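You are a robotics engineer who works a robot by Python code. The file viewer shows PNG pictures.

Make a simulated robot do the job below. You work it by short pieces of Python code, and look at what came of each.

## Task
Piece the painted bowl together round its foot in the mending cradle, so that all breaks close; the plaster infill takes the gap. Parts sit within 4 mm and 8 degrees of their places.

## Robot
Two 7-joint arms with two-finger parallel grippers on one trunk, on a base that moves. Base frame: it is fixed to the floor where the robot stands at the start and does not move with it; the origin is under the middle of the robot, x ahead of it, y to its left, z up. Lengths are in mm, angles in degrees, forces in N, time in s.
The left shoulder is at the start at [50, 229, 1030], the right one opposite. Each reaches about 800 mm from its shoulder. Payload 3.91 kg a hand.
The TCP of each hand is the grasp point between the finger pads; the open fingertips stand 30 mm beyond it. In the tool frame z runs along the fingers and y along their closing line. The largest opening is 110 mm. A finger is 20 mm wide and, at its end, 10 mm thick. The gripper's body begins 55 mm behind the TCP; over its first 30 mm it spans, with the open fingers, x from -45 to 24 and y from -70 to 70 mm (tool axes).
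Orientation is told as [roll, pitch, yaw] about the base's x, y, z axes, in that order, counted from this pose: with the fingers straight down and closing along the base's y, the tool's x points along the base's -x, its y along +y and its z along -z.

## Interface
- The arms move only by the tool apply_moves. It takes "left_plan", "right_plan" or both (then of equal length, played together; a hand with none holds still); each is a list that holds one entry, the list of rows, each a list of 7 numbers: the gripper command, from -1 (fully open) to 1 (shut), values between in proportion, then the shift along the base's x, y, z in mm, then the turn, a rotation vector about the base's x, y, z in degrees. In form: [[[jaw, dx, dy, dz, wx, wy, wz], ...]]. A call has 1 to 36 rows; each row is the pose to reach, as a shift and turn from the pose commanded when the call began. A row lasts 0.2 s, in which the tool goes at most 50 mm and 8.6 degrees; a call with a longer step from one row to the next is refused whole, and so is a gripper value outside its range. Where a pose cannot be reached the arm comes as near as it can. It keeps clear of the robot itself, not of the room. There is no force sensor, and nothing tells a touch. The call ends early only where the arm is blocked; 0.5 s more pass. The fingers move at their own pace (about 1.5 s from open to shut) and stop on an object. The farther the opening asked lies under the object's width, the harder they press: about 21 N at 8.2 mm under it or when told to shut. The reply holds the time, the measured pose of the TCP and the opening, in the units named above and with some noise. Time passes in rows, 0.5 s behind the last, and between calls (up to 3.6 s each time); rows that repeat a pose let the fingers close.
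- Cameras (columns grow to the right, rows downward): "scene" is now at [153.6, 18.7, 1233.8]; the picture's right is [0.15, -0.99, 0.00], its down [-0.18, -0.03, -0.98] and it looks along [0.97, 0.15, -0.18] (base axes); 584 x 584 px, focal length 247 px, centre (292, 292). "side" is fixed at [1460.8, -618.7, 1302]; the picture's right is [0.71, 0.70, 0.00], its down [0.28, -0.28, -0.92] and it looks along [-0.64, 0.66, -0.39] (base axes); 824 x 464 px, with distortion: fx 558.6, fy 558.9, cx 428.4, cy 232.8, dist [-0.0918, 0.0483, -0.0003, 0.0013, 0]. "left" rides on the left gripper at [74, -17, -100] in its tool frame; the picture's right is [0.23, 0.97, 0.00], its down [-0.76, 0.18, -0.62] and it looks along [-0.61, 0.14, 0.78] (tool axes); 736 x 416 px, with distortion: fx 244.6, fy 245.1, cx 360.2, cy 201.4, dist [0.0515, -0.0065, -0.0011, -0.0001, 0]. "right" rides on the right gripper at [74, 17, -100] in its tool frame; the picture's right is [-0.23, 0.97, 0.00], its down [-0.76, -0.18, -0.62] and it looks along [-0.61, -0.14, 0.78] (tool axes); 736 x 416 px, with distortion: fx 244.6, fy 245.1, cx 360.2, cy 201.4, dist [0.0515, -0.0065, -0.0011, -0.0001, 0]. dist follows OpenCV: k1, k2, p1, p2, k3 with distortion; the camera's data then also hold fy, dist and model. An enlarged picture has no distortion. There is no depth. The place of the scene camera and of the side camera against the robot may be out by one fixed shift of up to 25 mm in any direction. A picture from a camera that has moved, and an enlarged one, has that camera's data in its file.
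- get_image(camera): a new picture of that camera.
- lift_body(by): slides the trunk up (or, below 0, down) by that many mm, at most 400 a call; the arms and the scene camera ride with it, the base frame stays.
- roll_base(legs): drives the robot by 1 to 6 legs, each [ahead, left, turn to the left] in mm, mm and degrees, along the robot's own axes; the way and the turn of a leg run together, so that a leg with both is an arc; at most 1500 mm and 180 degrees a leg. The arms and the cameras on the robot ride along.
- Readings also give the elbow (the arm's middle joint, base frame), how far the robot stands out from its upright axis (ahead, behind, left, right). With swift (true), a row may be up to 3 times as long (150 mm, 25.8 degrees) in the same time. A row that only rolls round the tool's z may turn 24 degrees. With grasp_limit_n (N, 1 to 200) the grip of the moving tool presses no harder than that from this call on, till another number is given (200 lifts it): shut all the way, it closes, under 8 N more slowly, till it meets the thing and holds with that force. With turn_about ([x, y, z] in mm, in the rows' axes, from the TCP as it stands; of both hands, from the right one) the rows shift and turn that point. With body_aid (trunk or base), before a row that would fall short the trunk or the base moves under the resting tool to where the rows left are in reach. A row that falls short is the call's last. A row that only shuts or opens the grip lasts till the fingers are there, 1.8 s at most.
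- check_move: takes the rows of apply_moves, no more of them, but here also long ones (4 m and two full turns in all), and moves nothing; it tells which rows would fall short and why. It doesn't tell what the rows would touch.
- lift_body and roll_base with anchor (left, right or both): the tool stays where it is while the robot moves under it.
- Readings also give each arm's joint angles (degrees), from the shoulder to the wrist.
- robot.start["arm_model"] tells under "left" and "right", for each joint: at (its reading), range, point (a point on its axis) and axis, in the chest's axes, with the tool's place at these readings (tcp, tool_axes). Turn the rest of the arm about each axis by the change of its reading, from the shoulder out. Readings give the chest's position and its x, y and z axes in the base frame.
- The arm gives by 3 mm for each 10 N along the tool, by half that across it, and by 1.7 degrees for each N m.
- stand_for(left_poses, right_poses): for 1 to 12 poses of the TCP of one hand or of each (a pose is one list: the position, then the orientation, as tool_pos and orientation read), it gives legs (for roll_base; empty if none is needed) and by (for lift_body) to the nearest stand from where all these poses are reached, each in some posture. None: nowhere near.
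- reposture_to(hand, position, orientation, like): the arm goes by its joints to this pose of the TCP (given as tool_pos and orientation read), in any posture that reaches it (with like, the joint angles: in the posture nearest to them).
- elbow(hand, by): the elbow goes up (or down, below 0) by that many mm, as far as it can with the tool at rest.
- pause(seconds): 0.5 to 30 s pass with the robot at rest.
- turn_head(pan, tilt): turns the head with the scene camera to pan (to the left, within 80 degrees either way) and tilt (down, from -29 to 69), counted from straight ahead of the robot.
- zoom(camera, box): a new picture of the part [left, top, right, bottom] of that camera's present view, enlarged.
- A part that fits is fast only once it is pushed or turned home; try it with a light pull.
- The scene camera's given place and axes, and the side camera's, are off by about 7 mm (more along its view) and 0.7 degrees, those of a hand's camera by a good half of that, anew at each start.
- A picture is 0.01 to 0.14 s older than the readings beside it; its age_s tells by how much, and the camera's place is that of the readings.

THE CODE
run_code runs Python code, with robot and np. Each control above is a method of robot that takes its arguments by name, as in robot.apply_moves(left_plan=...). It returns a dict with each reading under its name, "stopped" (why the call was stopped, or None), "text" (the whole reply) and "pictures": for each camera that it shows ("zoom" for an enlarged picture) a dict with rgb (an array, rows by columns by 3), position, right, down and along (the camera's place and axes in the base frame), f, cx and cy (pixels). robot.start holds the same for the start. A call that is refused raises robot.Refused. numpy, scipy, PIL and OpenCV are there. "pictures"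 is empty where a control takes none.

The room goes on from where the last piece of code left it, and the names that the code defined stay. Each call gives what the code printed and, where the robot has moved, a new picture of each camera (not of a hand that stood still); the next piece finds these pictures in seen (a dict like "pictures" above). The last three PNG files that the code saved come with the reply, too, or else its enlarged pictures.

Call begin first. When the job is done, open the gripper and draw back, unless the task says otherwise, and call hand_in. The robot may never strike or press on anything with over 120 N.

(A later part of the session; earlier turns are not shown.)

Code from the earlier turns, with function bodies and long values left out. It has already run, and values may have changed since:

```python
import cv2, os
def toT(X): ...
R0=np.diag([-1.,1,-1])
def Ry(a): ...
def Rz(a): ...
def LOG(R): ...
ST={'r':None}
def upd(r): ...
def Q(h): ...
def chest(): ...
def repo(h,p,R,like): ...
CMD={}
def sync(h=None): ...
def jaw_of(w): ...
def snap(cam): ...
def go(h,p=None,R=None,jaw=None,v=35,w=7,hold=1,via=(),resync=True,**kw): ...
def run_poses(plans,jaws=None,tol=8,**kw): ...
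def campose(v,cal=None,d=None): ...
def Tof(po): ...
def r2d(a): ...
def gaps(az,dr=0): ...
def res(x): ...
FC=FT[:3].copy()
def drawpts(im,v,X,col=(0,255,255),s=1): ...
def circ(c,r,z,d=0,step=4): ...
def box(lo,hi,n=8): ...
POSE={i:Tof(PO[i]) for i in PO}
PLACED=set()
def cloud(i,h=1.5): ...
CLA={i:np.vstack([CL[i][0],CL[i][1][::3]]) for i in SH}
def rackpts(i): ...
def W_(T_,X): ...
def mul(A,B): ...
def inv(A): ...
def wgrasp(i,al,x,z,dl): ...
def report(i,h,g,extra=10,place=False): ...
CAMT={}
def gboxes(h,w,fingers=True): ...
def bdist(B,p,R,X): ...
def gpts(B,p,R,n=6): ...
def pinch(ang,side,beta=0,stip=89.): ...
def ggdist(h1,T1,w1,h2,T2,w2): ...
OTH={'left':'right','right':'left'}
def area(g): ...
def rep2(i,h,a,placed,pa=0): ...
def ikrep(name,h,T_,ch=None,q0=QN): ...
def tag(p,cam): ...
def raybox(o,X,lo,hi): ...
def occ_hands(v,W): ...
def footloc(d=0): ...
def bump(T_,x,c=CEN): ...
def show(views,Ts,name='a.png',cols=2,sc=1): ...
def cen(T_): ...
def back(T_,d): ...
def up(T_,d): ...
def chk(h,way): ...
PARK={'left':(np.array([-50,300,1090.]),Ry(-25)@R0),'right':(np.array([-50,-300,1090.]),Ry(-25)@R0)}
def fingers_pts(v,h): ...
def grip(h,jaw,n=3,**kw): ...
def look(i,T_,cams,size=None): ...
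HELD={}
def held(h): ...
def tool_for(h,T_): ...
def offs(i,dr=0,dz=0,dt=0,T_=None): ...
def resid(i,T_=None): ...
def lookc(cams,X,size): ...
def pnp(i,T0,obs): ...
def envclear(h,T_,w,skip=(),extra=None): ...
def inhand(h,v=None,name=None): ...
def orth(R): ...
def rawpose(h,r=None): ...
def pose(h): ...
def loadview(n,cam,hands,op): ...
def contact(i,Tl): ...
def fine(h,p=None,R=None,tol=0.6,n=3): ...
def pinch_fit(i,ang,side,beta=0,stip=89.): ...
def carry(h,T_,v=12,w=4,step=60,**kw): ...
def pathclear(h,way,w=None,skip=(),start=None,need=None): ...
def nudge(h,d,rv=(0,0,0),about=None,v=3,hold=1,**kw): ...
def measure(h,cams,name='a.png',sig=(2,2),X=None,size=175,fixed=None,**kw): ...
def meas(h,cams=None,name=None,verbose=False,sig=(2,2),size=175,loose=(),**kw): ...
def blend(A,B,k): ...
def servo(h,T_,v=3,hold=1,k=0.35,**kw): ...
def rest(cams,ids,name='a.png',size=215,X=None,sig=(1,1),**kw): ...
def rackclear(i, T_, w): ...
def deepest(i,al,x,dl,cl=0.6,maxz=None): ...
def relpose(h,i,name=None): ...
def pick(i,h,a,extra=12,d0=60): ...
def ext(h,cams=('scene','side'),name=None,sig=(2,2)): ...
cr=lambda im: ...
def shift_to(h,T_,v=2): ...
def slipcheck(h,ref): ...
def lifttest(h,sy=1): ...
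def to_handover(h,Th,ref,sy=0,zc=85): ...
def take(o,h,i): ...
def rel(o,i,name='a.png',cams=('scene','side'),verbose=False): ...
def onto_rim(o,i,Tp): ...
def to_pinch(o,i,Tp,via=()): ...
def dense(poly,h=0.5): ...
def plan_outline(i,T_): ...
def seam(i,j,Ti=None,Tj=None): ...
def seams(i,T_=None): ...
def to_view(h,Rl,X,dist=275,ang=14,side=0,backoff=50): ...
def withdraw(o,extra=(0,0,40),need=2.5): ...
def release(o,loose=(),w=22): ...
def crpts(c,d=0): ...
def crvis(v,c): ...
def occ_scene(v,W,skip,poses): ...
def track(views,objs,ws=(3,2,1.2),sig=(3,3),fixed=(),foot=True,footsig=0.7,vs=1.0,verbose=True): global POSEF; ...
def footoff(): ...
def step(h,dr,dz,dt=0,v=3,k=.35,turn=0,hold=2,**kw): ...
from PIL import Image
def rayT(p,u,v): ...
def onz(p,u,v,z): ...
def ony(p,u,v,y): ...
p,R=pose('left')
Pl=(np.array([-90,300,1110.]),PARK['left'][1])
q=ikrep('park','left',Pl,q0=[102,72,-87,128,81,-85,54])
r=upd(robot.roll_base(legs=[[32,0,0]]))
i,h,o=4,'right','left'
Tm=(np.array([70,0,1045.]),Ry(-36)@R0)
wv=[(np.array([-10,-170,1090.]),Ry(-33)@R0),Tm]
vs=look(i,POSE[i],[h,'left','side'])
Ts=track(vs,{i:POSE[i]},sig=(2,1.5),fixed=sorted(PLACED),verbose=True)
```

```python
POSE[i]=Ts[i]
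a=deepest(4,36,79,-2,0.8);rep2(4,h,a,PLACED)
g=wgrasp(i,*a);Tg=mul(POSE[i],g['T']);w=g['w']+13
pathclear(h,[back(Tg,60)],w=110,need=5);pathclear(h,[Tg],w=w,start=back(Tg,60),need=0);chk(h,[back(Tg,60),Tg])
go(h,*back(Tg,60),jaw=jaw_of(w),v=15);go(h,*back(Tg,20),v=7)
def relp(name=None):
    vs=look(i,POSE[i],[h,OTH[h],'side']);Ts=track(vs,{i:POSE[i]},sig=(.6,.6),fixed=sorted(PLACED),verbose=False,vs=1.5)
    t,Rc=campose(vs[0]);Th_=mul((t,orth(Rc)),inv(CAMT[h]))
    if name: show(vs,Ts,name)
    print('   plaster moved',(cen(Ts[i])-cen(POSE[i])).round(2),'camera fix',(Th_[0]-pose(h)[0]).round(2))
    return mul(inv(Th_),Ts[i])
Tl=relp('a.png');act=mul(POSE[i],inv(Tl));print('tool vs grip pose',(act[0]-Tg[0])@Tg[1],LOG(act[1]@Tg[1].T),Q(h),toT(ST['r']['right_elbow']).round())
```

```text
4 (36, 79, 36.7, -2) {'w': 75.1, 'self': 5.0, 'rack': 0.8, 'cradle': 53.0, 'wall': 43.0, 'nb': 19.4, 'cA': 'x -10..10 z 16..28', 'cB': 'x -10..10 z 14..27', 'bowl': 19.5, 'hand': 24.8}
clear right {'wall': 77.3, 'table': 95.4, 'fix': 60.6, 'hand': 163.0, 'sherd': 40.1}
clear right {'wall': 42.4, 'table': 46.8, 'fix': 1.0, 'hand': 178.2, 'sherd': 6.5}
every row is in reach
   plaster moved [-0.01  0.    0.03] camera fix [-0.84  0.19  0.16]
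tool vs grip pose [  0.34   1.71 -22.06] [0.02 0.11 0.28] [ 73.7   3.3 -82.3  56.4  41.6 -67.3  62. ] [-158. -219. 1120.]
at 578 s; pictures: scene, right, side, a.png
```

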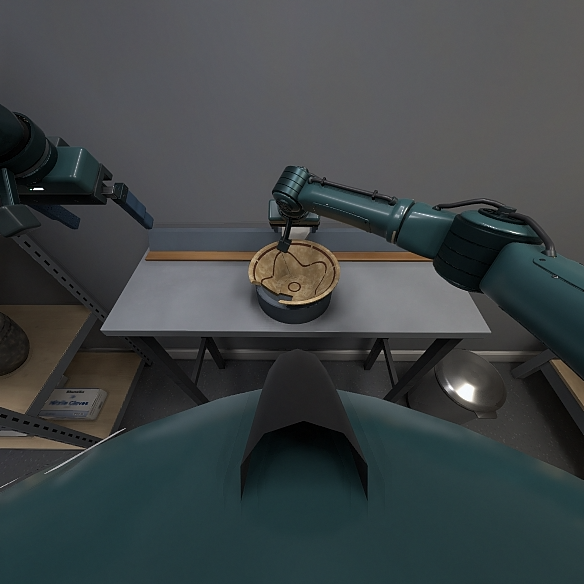

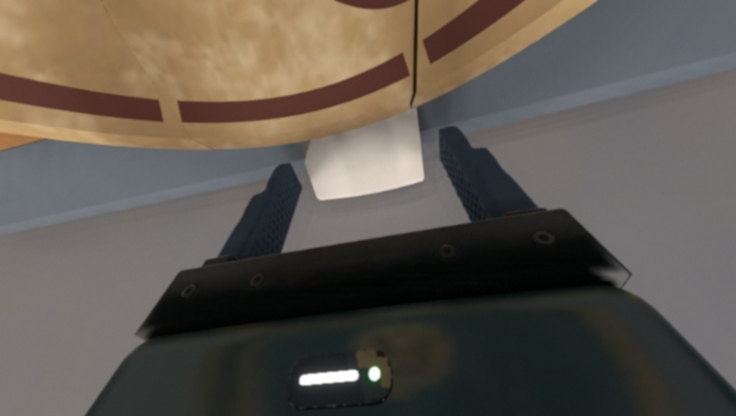

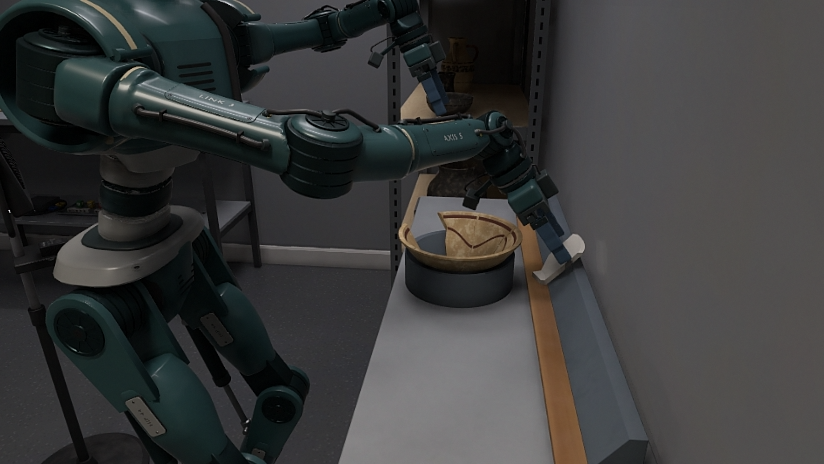

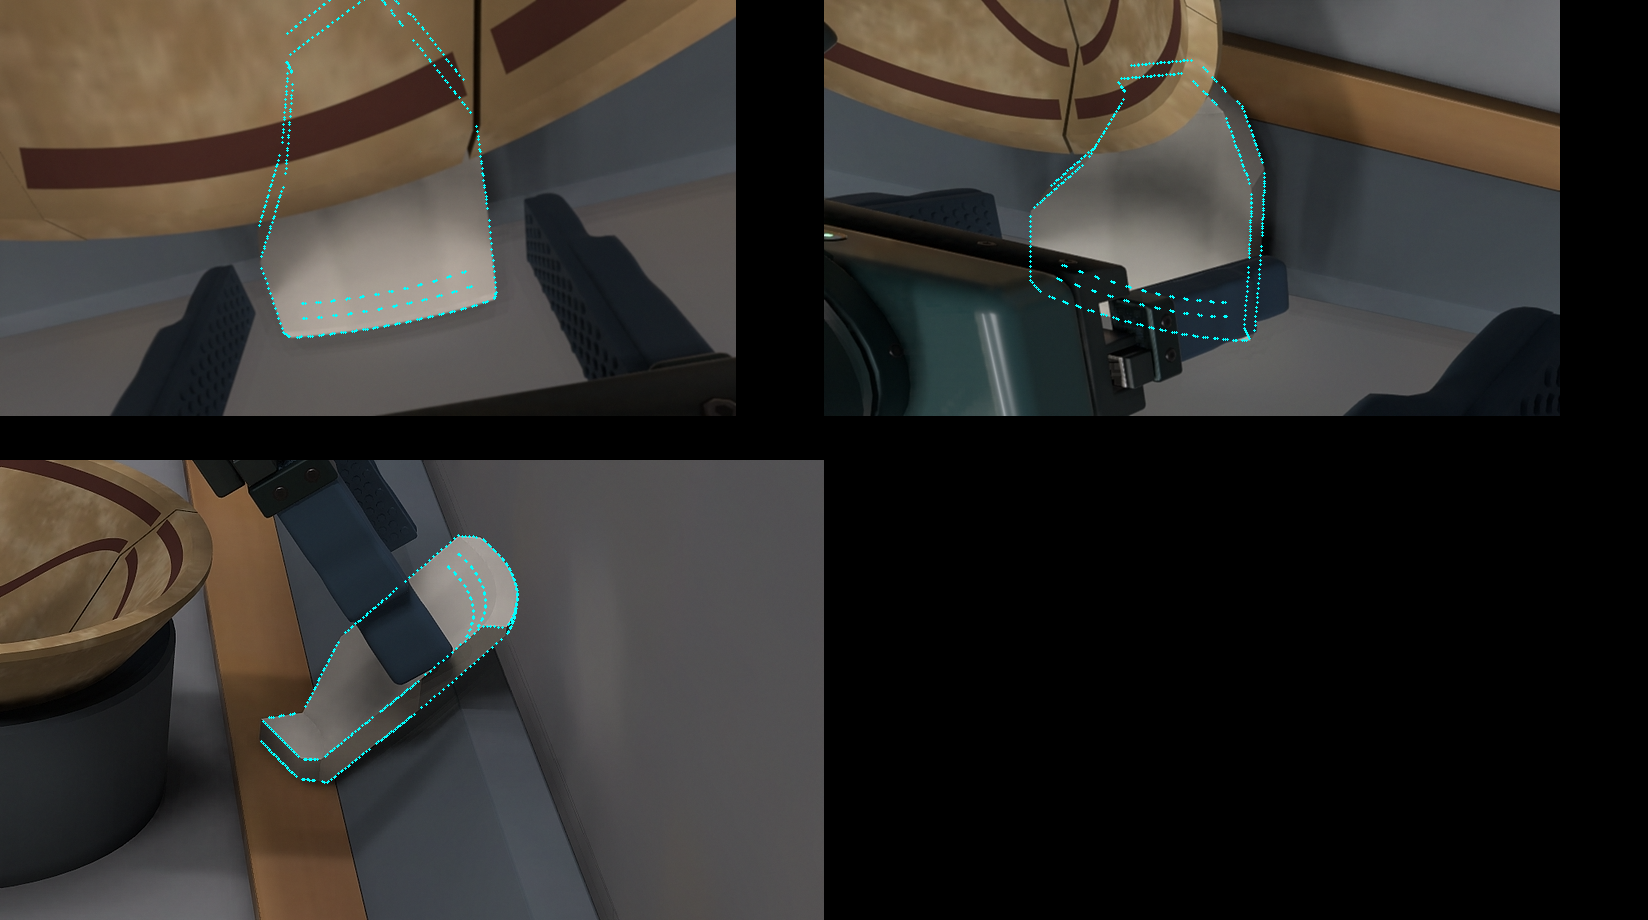

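```python
E=act
for d,k in((4,.6),(0,.5)):
    tgt=back(Tg,d);p,R=mul(mul(tgt,inv(E)),CMD[h]);go(h,p,orth(R),v=4,w=1.5,resync=False)
    Tl=relp('a.png');act=mul(POSE[i],inv(Tl));print('tool vs grip pose',(act[0]-Tg[0])@Tg[1],LOG(act[1]@Tg[1].T));E=blend(tgt,act,k)
print(contact(i,Tl))
```

```text
plaster moved [-0.01  0.02  0.04] camera fix [-0.92  1.18  0.65]
tool vs grip pose [ 0.33  1.18 -4.52] [-0.03 -0.17  0.02]
   plaster moved [-0.02  0.01  0.04] camera fix [-0.27  0.06  1.51]
tool vs grip pose [-0.16  0.64 -0.61] [ 0.05 -0.26  0.03]
y 36.9 -38.2 x -7.2..10.0 z 16.6..28.3 | x -10.0..9.8 z 14.9..27.1
at 580 s; pictures: scene, right, side, a.png
```

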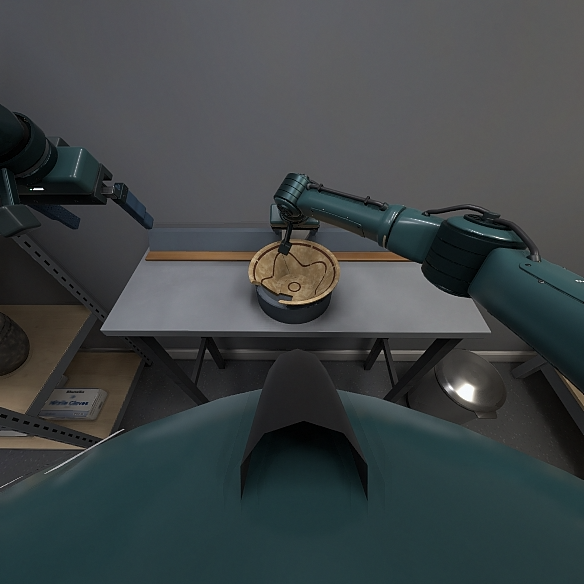

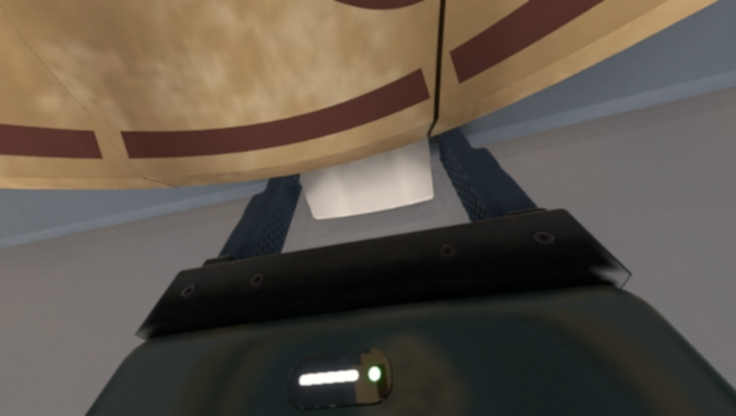

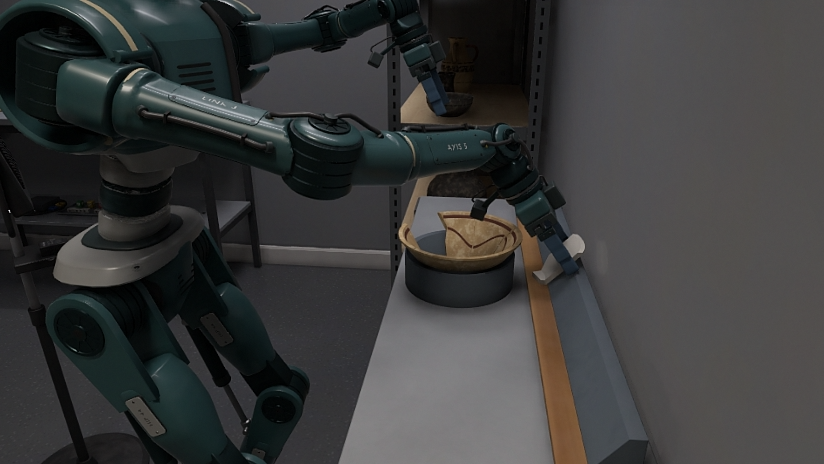

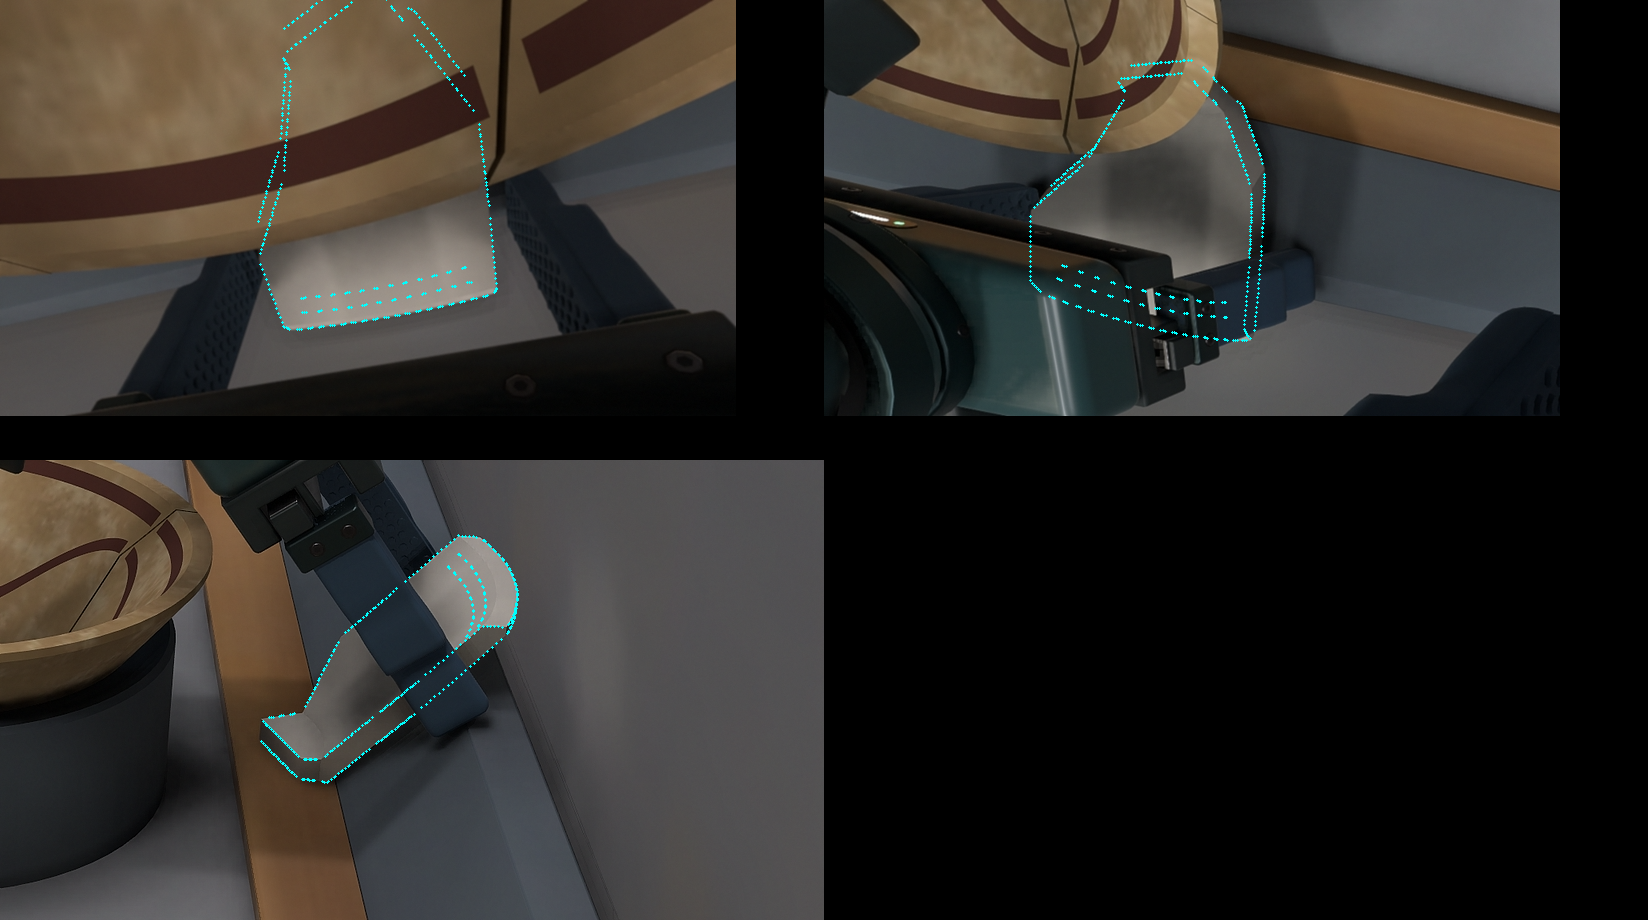

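```python
HELD[h]=(i,Tl)
grip(h,1,n=5,grasp_limit_n=6);w1=grip(h,1,n=4,grasp_limit_n=200);print('opening',w1,'model',g['w'])
def hold4(name='a.png',cams=None):
    T_=held(h);POSE[i]=T_;vs=look(i,T_,cams or[h,OTH[h],'side']);Ts=track(vs,{i:T_},sig=(2,1.5),fixed=sorted(PLACED),verbose=False,vs=1.5);POSE[i]=Ts[i]
    t,Rc=campose(vs[0]);Tl=mul(inv(mul((t,orth(Rc)),inv(CAMT[h]))),Ts[i])
    print('in hand: shift',(cen(Tl)-cen(HELD[h][1])).round(2),'turn',LOG(Tl[1]@HELD[h][1][1].T).round(2),'open',ST['r'][h+'_opening'],'lowest',W_(POSE[i],CLA[i])[:,2].min().round(1));HELD[h]=(i,Tl)
    if name: show(vs,Ts,name)
hold4();nudge(h,[-1,0,5],v=1.5);hold4();nudge(h,[-2,0,10],v=3);hold4();print(contact(i,HELD[h][1]))
```

```text
opening 74.5 model 75.06984088856525
in hand: shift [ 1.31 -0.24  1.21] turn [1.29 1.19 0.06] open 74.5 lowest 855.5
in hand: shift [2.74 0.75 0.31] turn [-0.1   1.32  0.57] open 74.5 lowest 859.4
in hand: shift [ 0.3   0.22 -1.97] turn [0.11 2.8  0.49] open 74.5 lowest 872.0
y 37.7 -37.8 x -0.1..9.9 z 19.4..28.5 | x -9.9..9.2 z 15.1..25.3
at 586 s; pictures: scene, right, side, a.png
```

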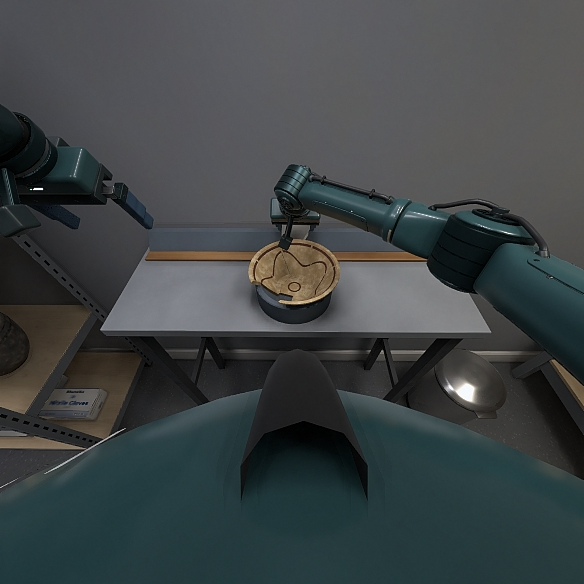

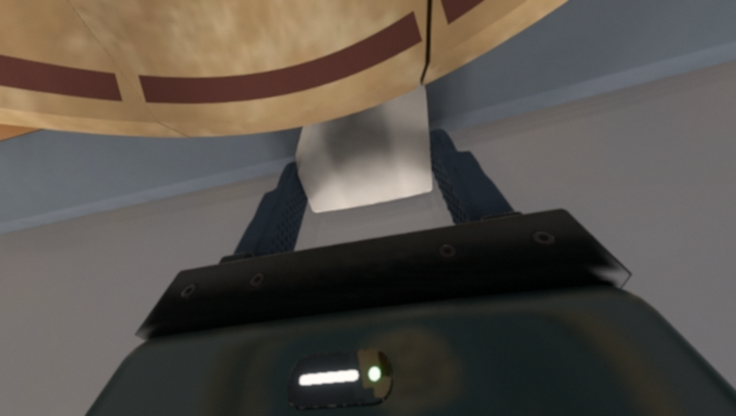

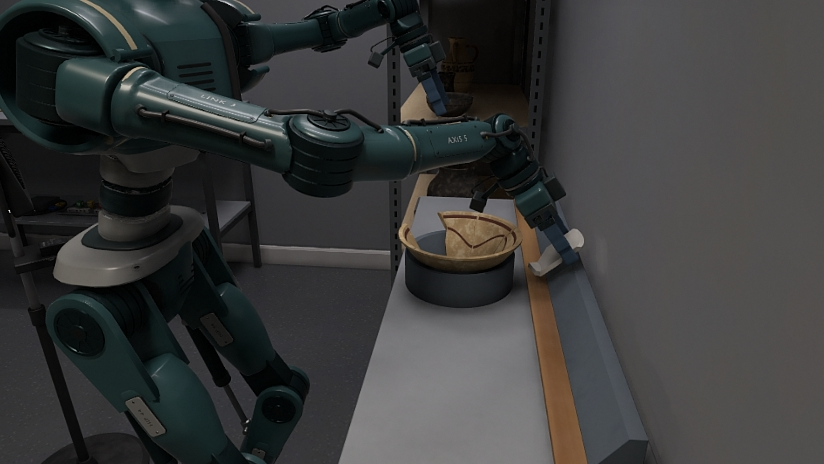

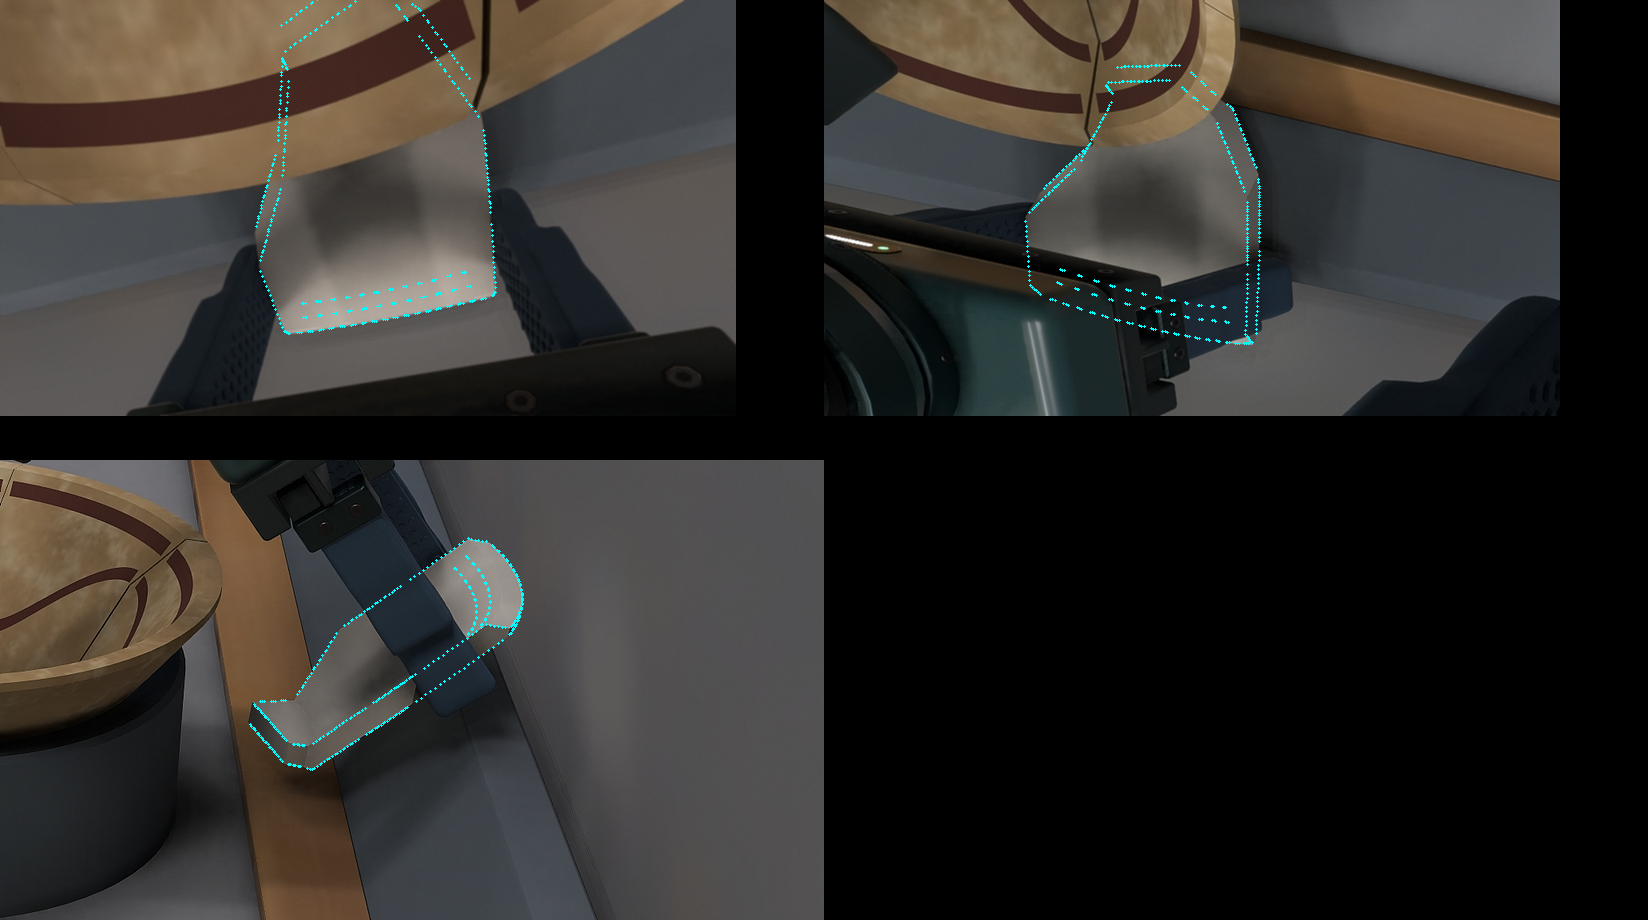

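```python
hold4();ra=snap(h)['rgb'];p,R=CMD[h]
for d in([0,5,0],[-2,0,5],[0,-5,3]):
    d=np.array(d,float);run_poses({h:[(p+d,R),(p,R),(p+d,R),(p,R),(p,R)]});hold4()
rb=snap(h)['rgb']
cr=lambda z:cv2.resize(z[100:260,230:500],None,fx=3,fy=3,interpolation=cv2.INTER_CUBIC)
Image.fromarray(np.hstack([cr(ra),cr(rb)])).save('b.png');print(contact(i,HELD[h][1]))
```

```text
in hand: shift [ 0.01  0.03 -0.05] turn [-0.01  0.03 -0.  ] open 74.5 lowest 872.0
in hand: shift [-0.18 -0.01 -0.02] turn [0.06 0.21 0.16] open 74.5 lowest 871.5
in hand: shift [-0.04 -0.02  0.08] turn [ 0.02 -0.02  0.01] open 74.5 lowest 872.2
in hand: shift [ 0.06 -0.03 -0.07] turn [-0.04  0.06 -0.1 ] open 74.5 lowest 871.2
y 37.6 -37.9 x 0.6..9.9 z 19.6..27.8 | x -10.0..8.2 z 15.1..25.2
at 590 s; pictures: scene, side, a.png, b.png
```

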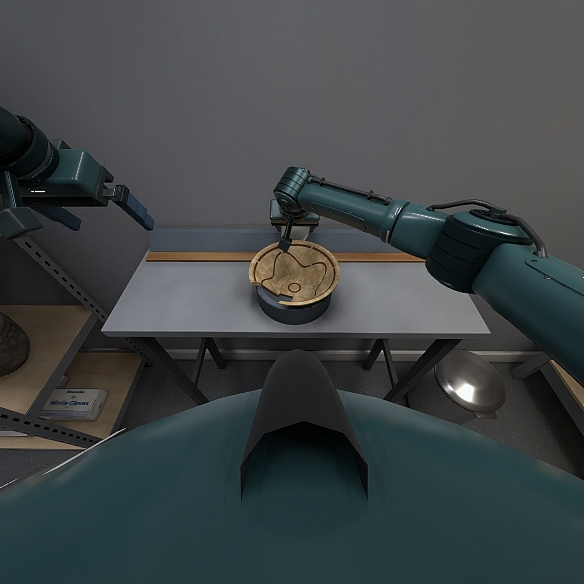

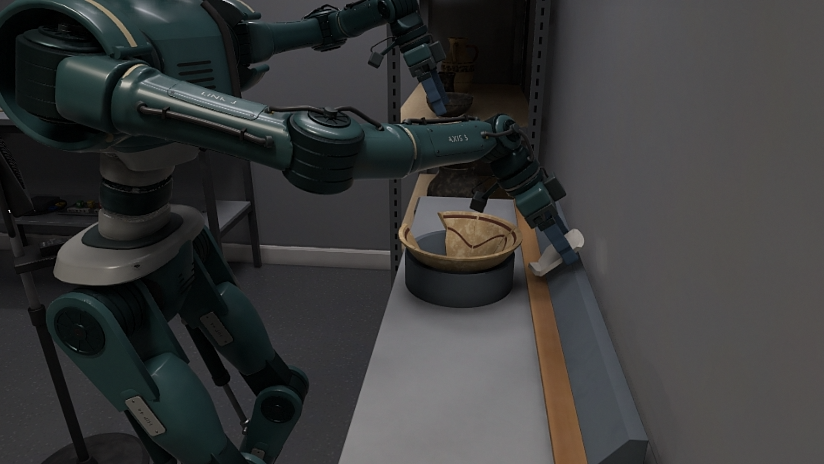

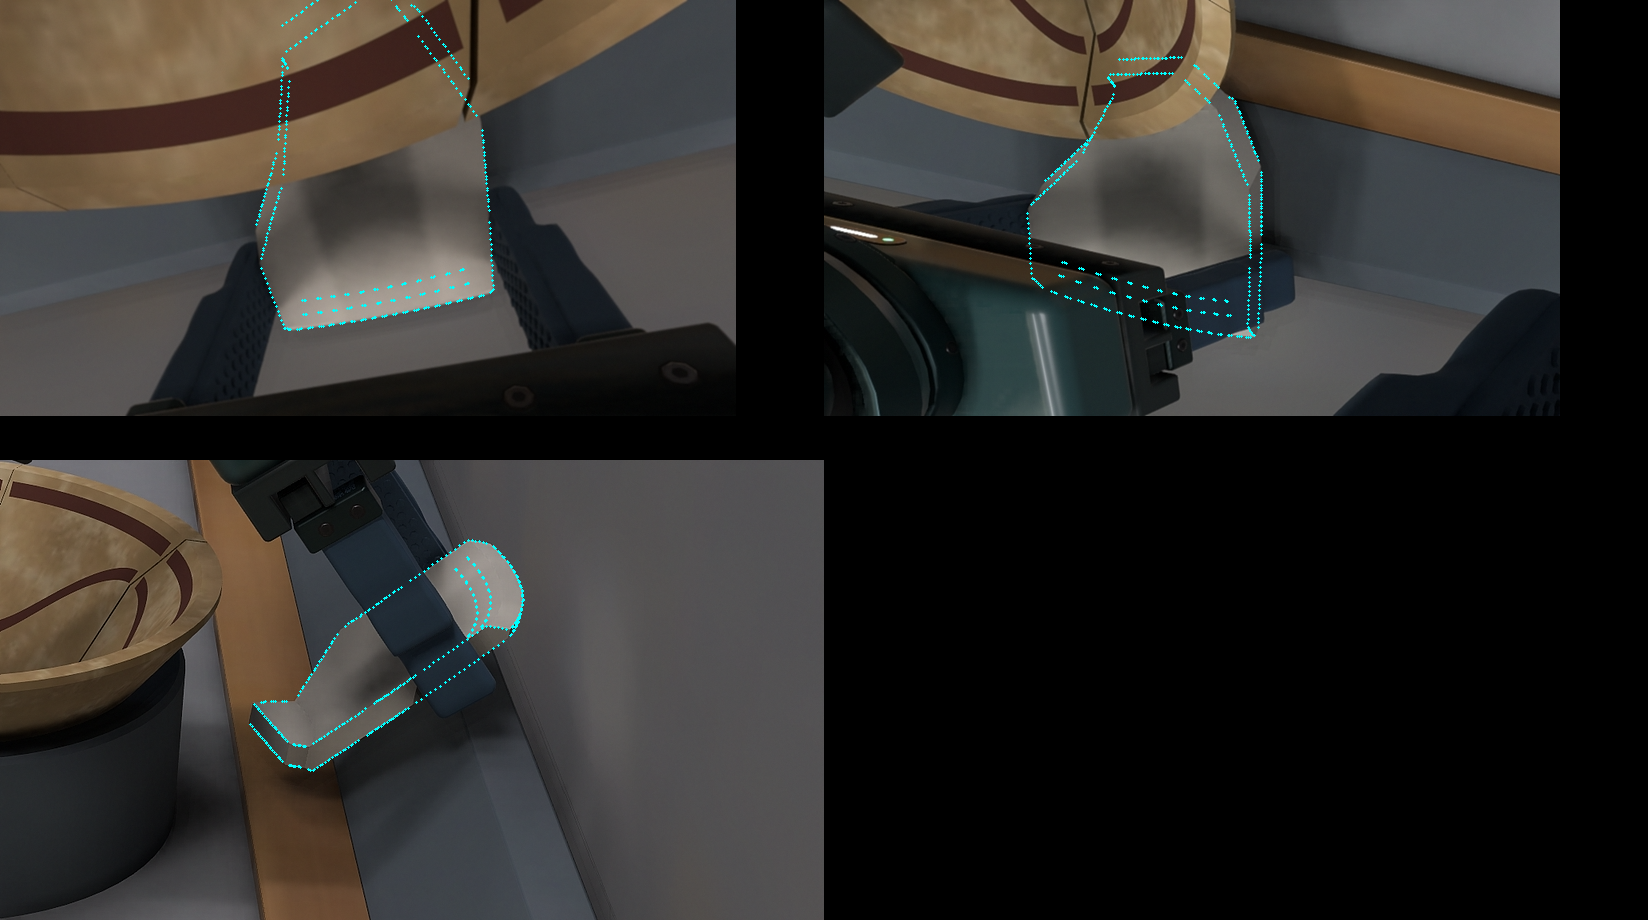

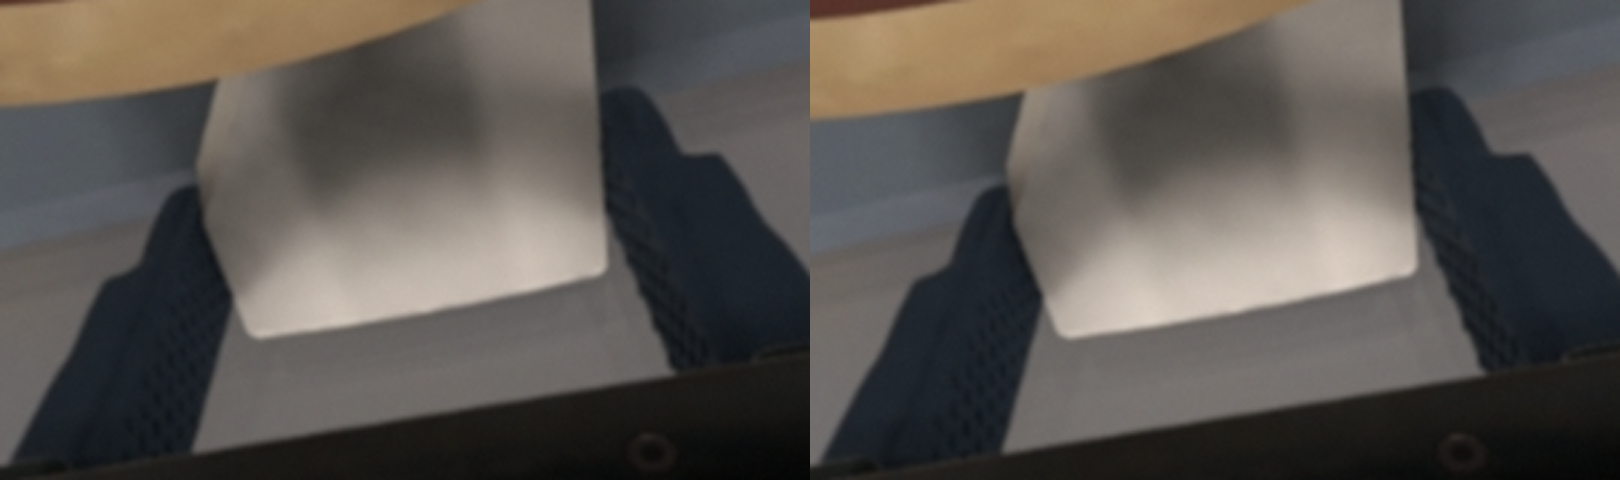

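```python
Tw=inv(HELD[h][1]); Tp=pinch_fit(i,0,1,0)
print('hands',ggdist(h,Tw,75,o,Tp,28),ggdist(h,Tw,90,o,Tp,8))
for yaw,dx,dy,dz in((100,-15,-275,38),(90,-20,-275,38),(80,-25,-275,38)):
    Th=(FC+[dx,dy,dz],Rz(yaw))
    print(yaw,dx,dy,cen(Th).round(),envclear(h,mul(Th,Tw),90,skip=[i]),envclear(o,mul(Th,Tp),28,skip=[i]))
    ikrep('give',h,mul(Th,Tw),q0=Q(h));ikrep('take',o,mul(Th,Tp),q0=Q(o));ikrep('take back',o,up(back(mul(Th,Tp),100),10),q0=Q(o))
Th=(FC+[-15,-275,38],Rz(100))
T0=held(h);T1=(T0[0]+[0,0,40],T0[1]);T2=(T1[0]+[-15,-230,0],T0[1]);T3=(FC+[-25,-290,38],Rz(40))
way=[tool_for(h,T_) for T_ in(T1,T2,T3,Th)];pathclear(h,way[:1]);pathclear(h,way[1:],start=way[0]);chk(h,way)
```

```text
pinch turn [ 0.16 -0.04] width 7.66
hands 23.49303786942124 30.409317548121948
100 -15 -275 [ -27. -202.  941.] {'wall': 167.4, 'table': 95.4, 'cradle': 104.1, 'rack': 119.5, 's7': 82.2} {'wall': 218.5, 'table': 94.1, 'cradle': 76.0, 'rack': 160.1, 's7': 43.8}
give           r [ 60.  52. -62.  84. 112. -79. -75.] err 0.0 marg 36 elbow [-273. -457. 1114.] wrist [   1. -333. 1115.]
take           l [ 71.   2. -79.  76.  75. -58.  80.] err 0.0 marg 25 elbow [-166.  224. 1110.] wrist [ -53.  -54. 1132.]
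take back      l [ 81.  13. -76.  91.  84. -64.  85.] err 0.0 marg 36 elbow [-158.  286. 1162.] wrist [ -63.    6. 1221.]
90 -20 -275 [ -20. -201.  941.] {'wall': 175.3, 'table': 95.4, 'cradle': 111.9, 'rack': 113.6, 's7': 91.0} {'wall': 204.6, 'table': 94.1, 'cradle': 76.0, 'rack': 149.2, 's7': 43.9}
give           r [ 58.  54. -61.  88. 110. -72. -66.] err 0.0 marg 43 elbow [-286. -466. 1114.] wrist [ -15. -335. 1115.]
take           l [ 71.  -1. -76.  67.  85. -61.  61.] err 0.0 marg 22 elbow [-166.  212. 1113.] wrist [ -20.  -50. 1132.]
take back      l [ 80.  10. -73.  80.  93. -68.  65.] err 0.0 marg 33 elbow [-157.  271. 1159.] wrist [ -20.   11. 1221.]
80 -25 -275 [ -13. -202.  941.] {'wall': 173.8, 'table': 95.4, 'cradle': 110.7, 'rack': 109.2, 's7': 89.4} {'wall': 164.6, 'table': 94.1, 'cradle': 76.0, 'rack': 138.8, 's3': 43.8}
give           r [ 58.  57. -62.  93. 107. -64. -56.] err 0.0 marg 51 elbow [-298. -475. 1119.] wrist [ -32. -335. 1115.]
take           l [ 72.  -5. -74.  55.  93. -67.  42.] err 0.0 marg 18 elbow [-167.  187. 1120.] wrist [  13.  -54. 1132.]
take back      l [ 80.   5. -71.  65.  99. -74.  46.] err 0.0 marg 28 elbow [-154.  242. 1163.] wrist [  24.    7. 1221.]
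clear right {'wall': 43.2, 'table': 69.6, 'fix': 20.3, 'hand': 183.2, 'sherd': 41.1, 'load-fix': 15.4, 'load-table': 31.2, 'load-sherd': 22.9, 'load-hand': 305.4}
clear right {'wall': 43.9, 'table': 95.5, 'fix': 49.2, 'hand': 194.5, 'sherd': 60.7, 'load-fix': 25.5, 'load-table': 54.0, 'load-sherd': 21.6, 'load-hand': 312.5}
every row is in reach
at 590 s; pictures: scene, side
```

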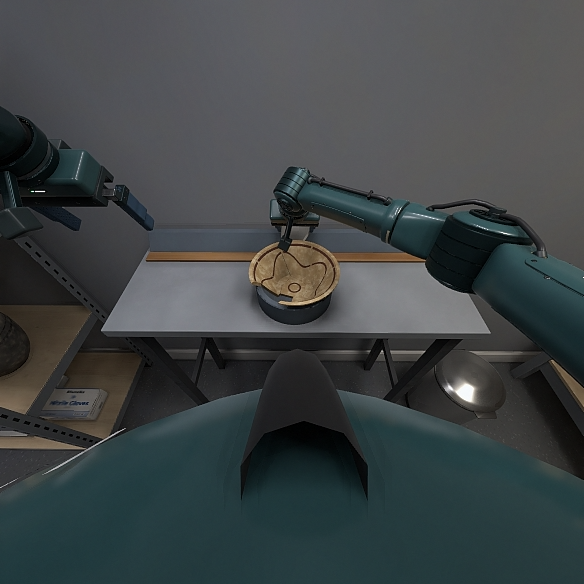

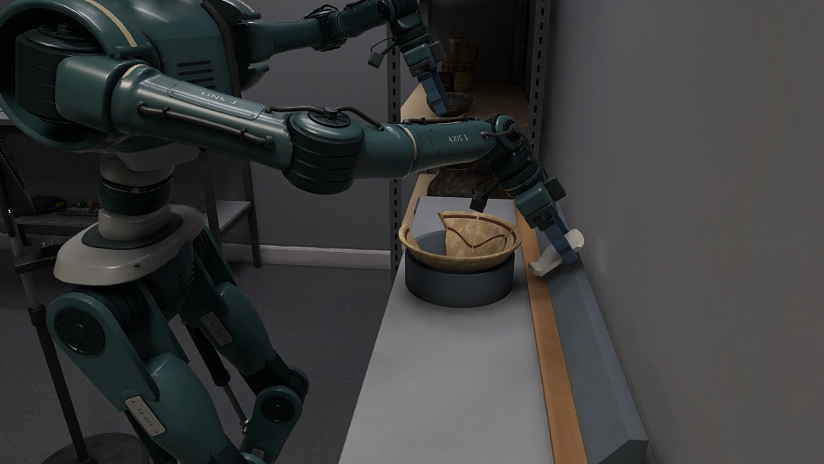

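```python
for T_,v in zip(way,(6,10,10,8)):
    carry(h,T_,v=v,w=3.5);print(Q(h),ST['r'][h+'_opening'])
hold4(cams=[h,'scene','side']);print(contact(i,HELD[h][1]))
```

```text
[ 76.5   3.1 -79.8  55.4  43.4 -69.4  59.2] 74.5
[ 74.4  38.2 -78.2  78.5  52.  -63.3  47.8] 74.5
[ 66.8  65.8 -77.6 103.4  80.7 -41.5  -2.9] 74.5
[ 66.7  53.2 -71.8  83.6 117.1 -75.9 -76.6] 74.5
in hand: shift [ 0.02 -0.03  0.24] turn [-0.25 -0.35 -0.22] open 74.5 lowest 901.0
y 37.6 -37.8 x -0.1..9.9 z 19.5..28.5 | x -10.0..9.9 z 15.4..25.8
at 607 s; pictures: scene, right, side, a.png
```

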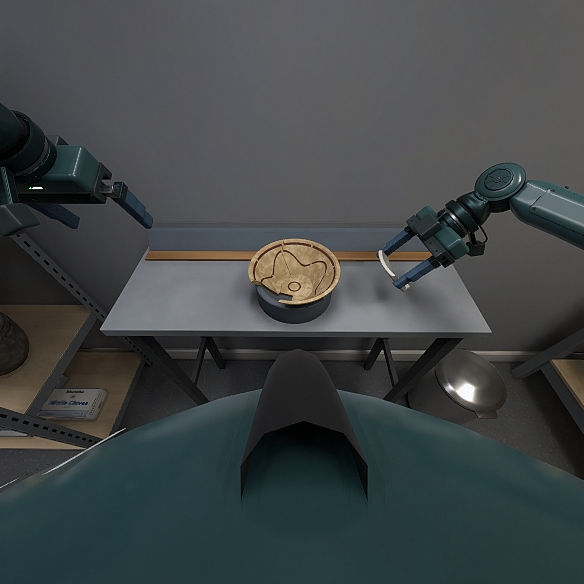

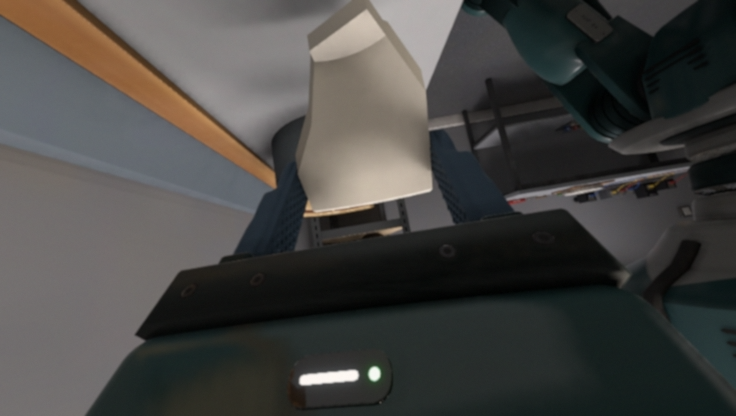

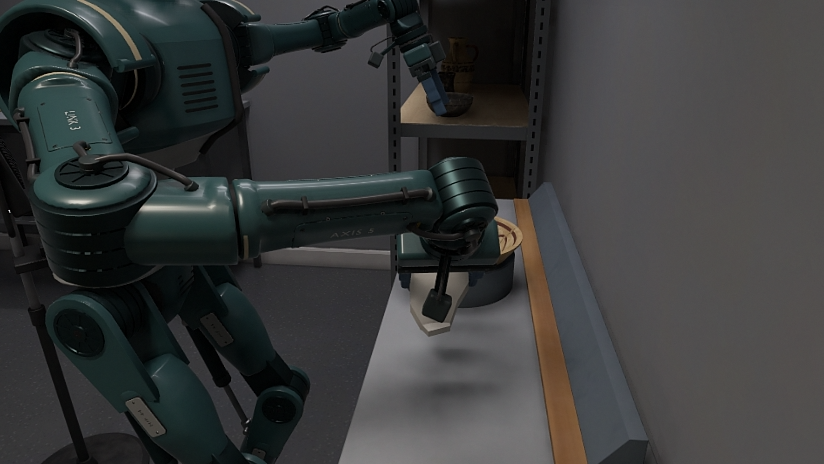

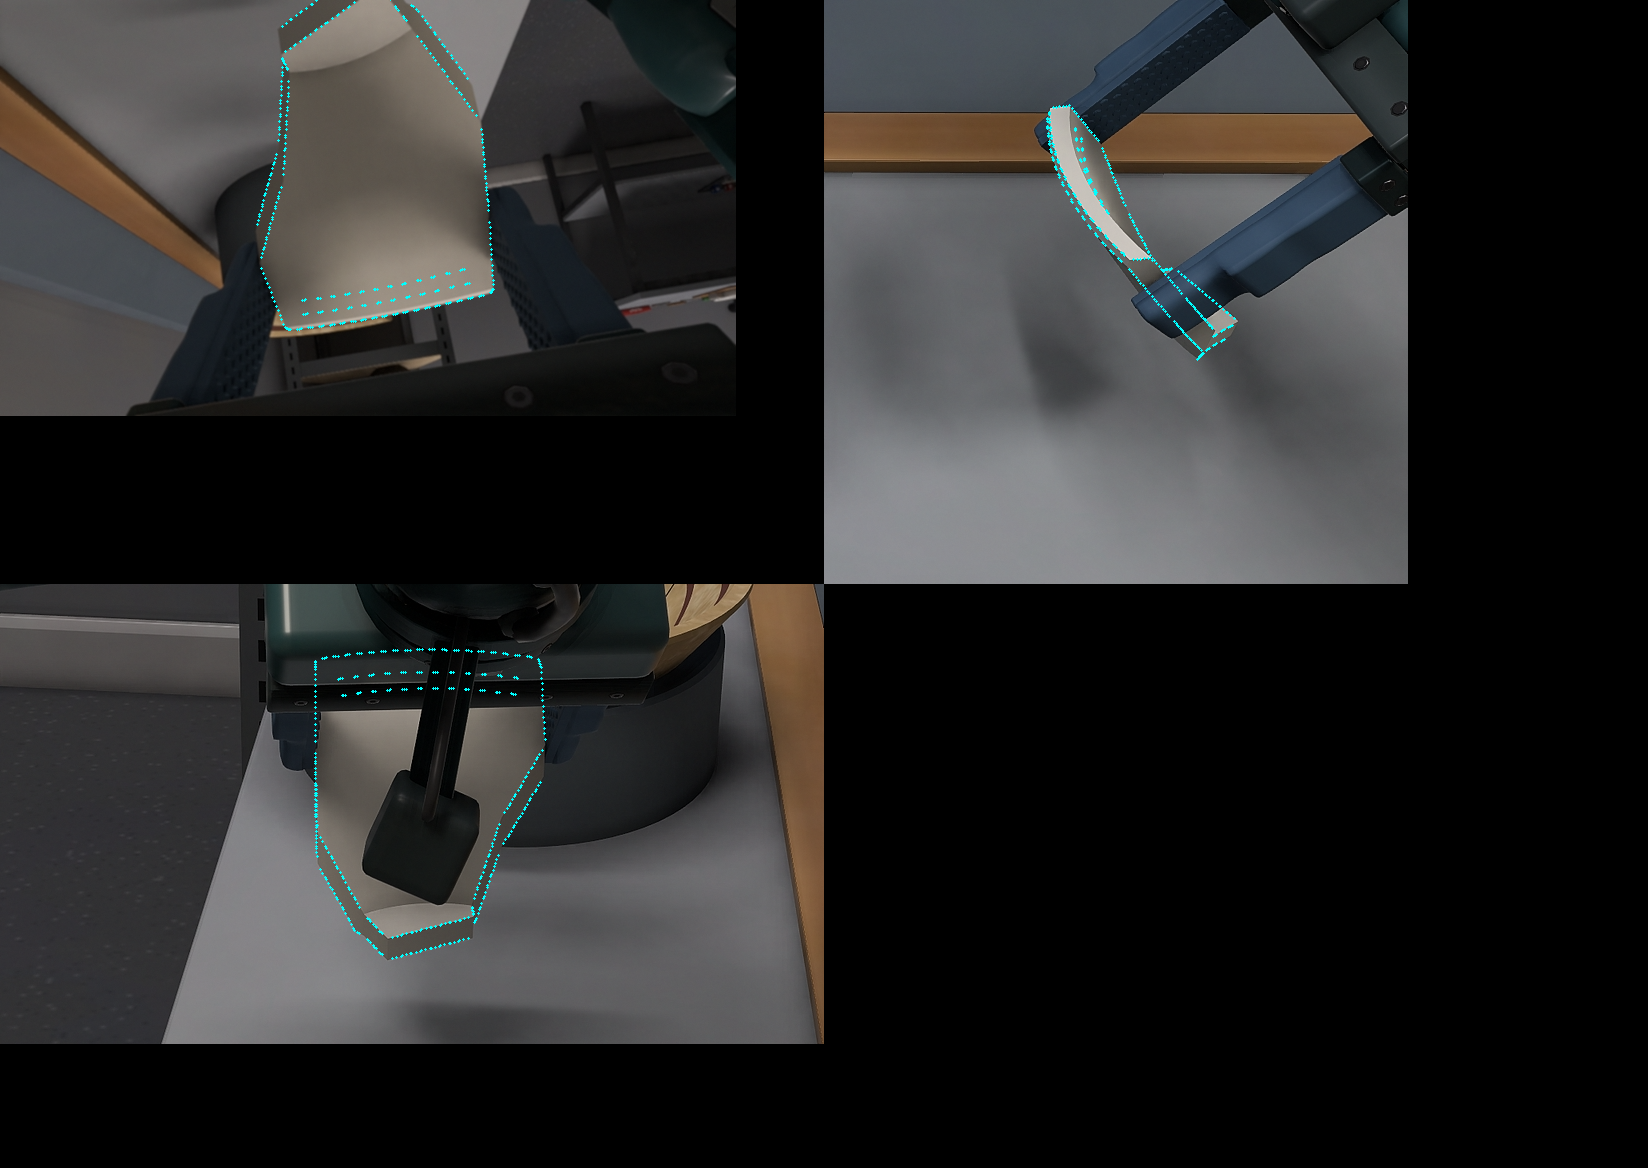

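```python
e=to_pinch(o,i,Tp)
```

```text
clear left {'wall': 221.7, 'table': 125.5, 'fix': 90.4, 'hand': 39.3, 'sherd': 22.6}
every row is in reach
clear left {'wall': 217.3, 'table': 92.3, 'fix': 74.2, 'hand': 24.7, 'sherd': 10.1}
in line with the pads: y -4.4..3.3, z from 46.8
in line with the pads: y -3.9..3.9, z from 16.4
in line with the pads: y -4.7..3.0, z from 8.1
in line with the pads: y -4.4..3.2, z from 8.3
pinch error [-0.47 -0.6   1.04] [0.05 0.33 0.18] q [ 74.6   2.  -83.3  76.3  78.7 -54.8  81.5]
at 617 s; pictures: scene, left, side, a.png
```

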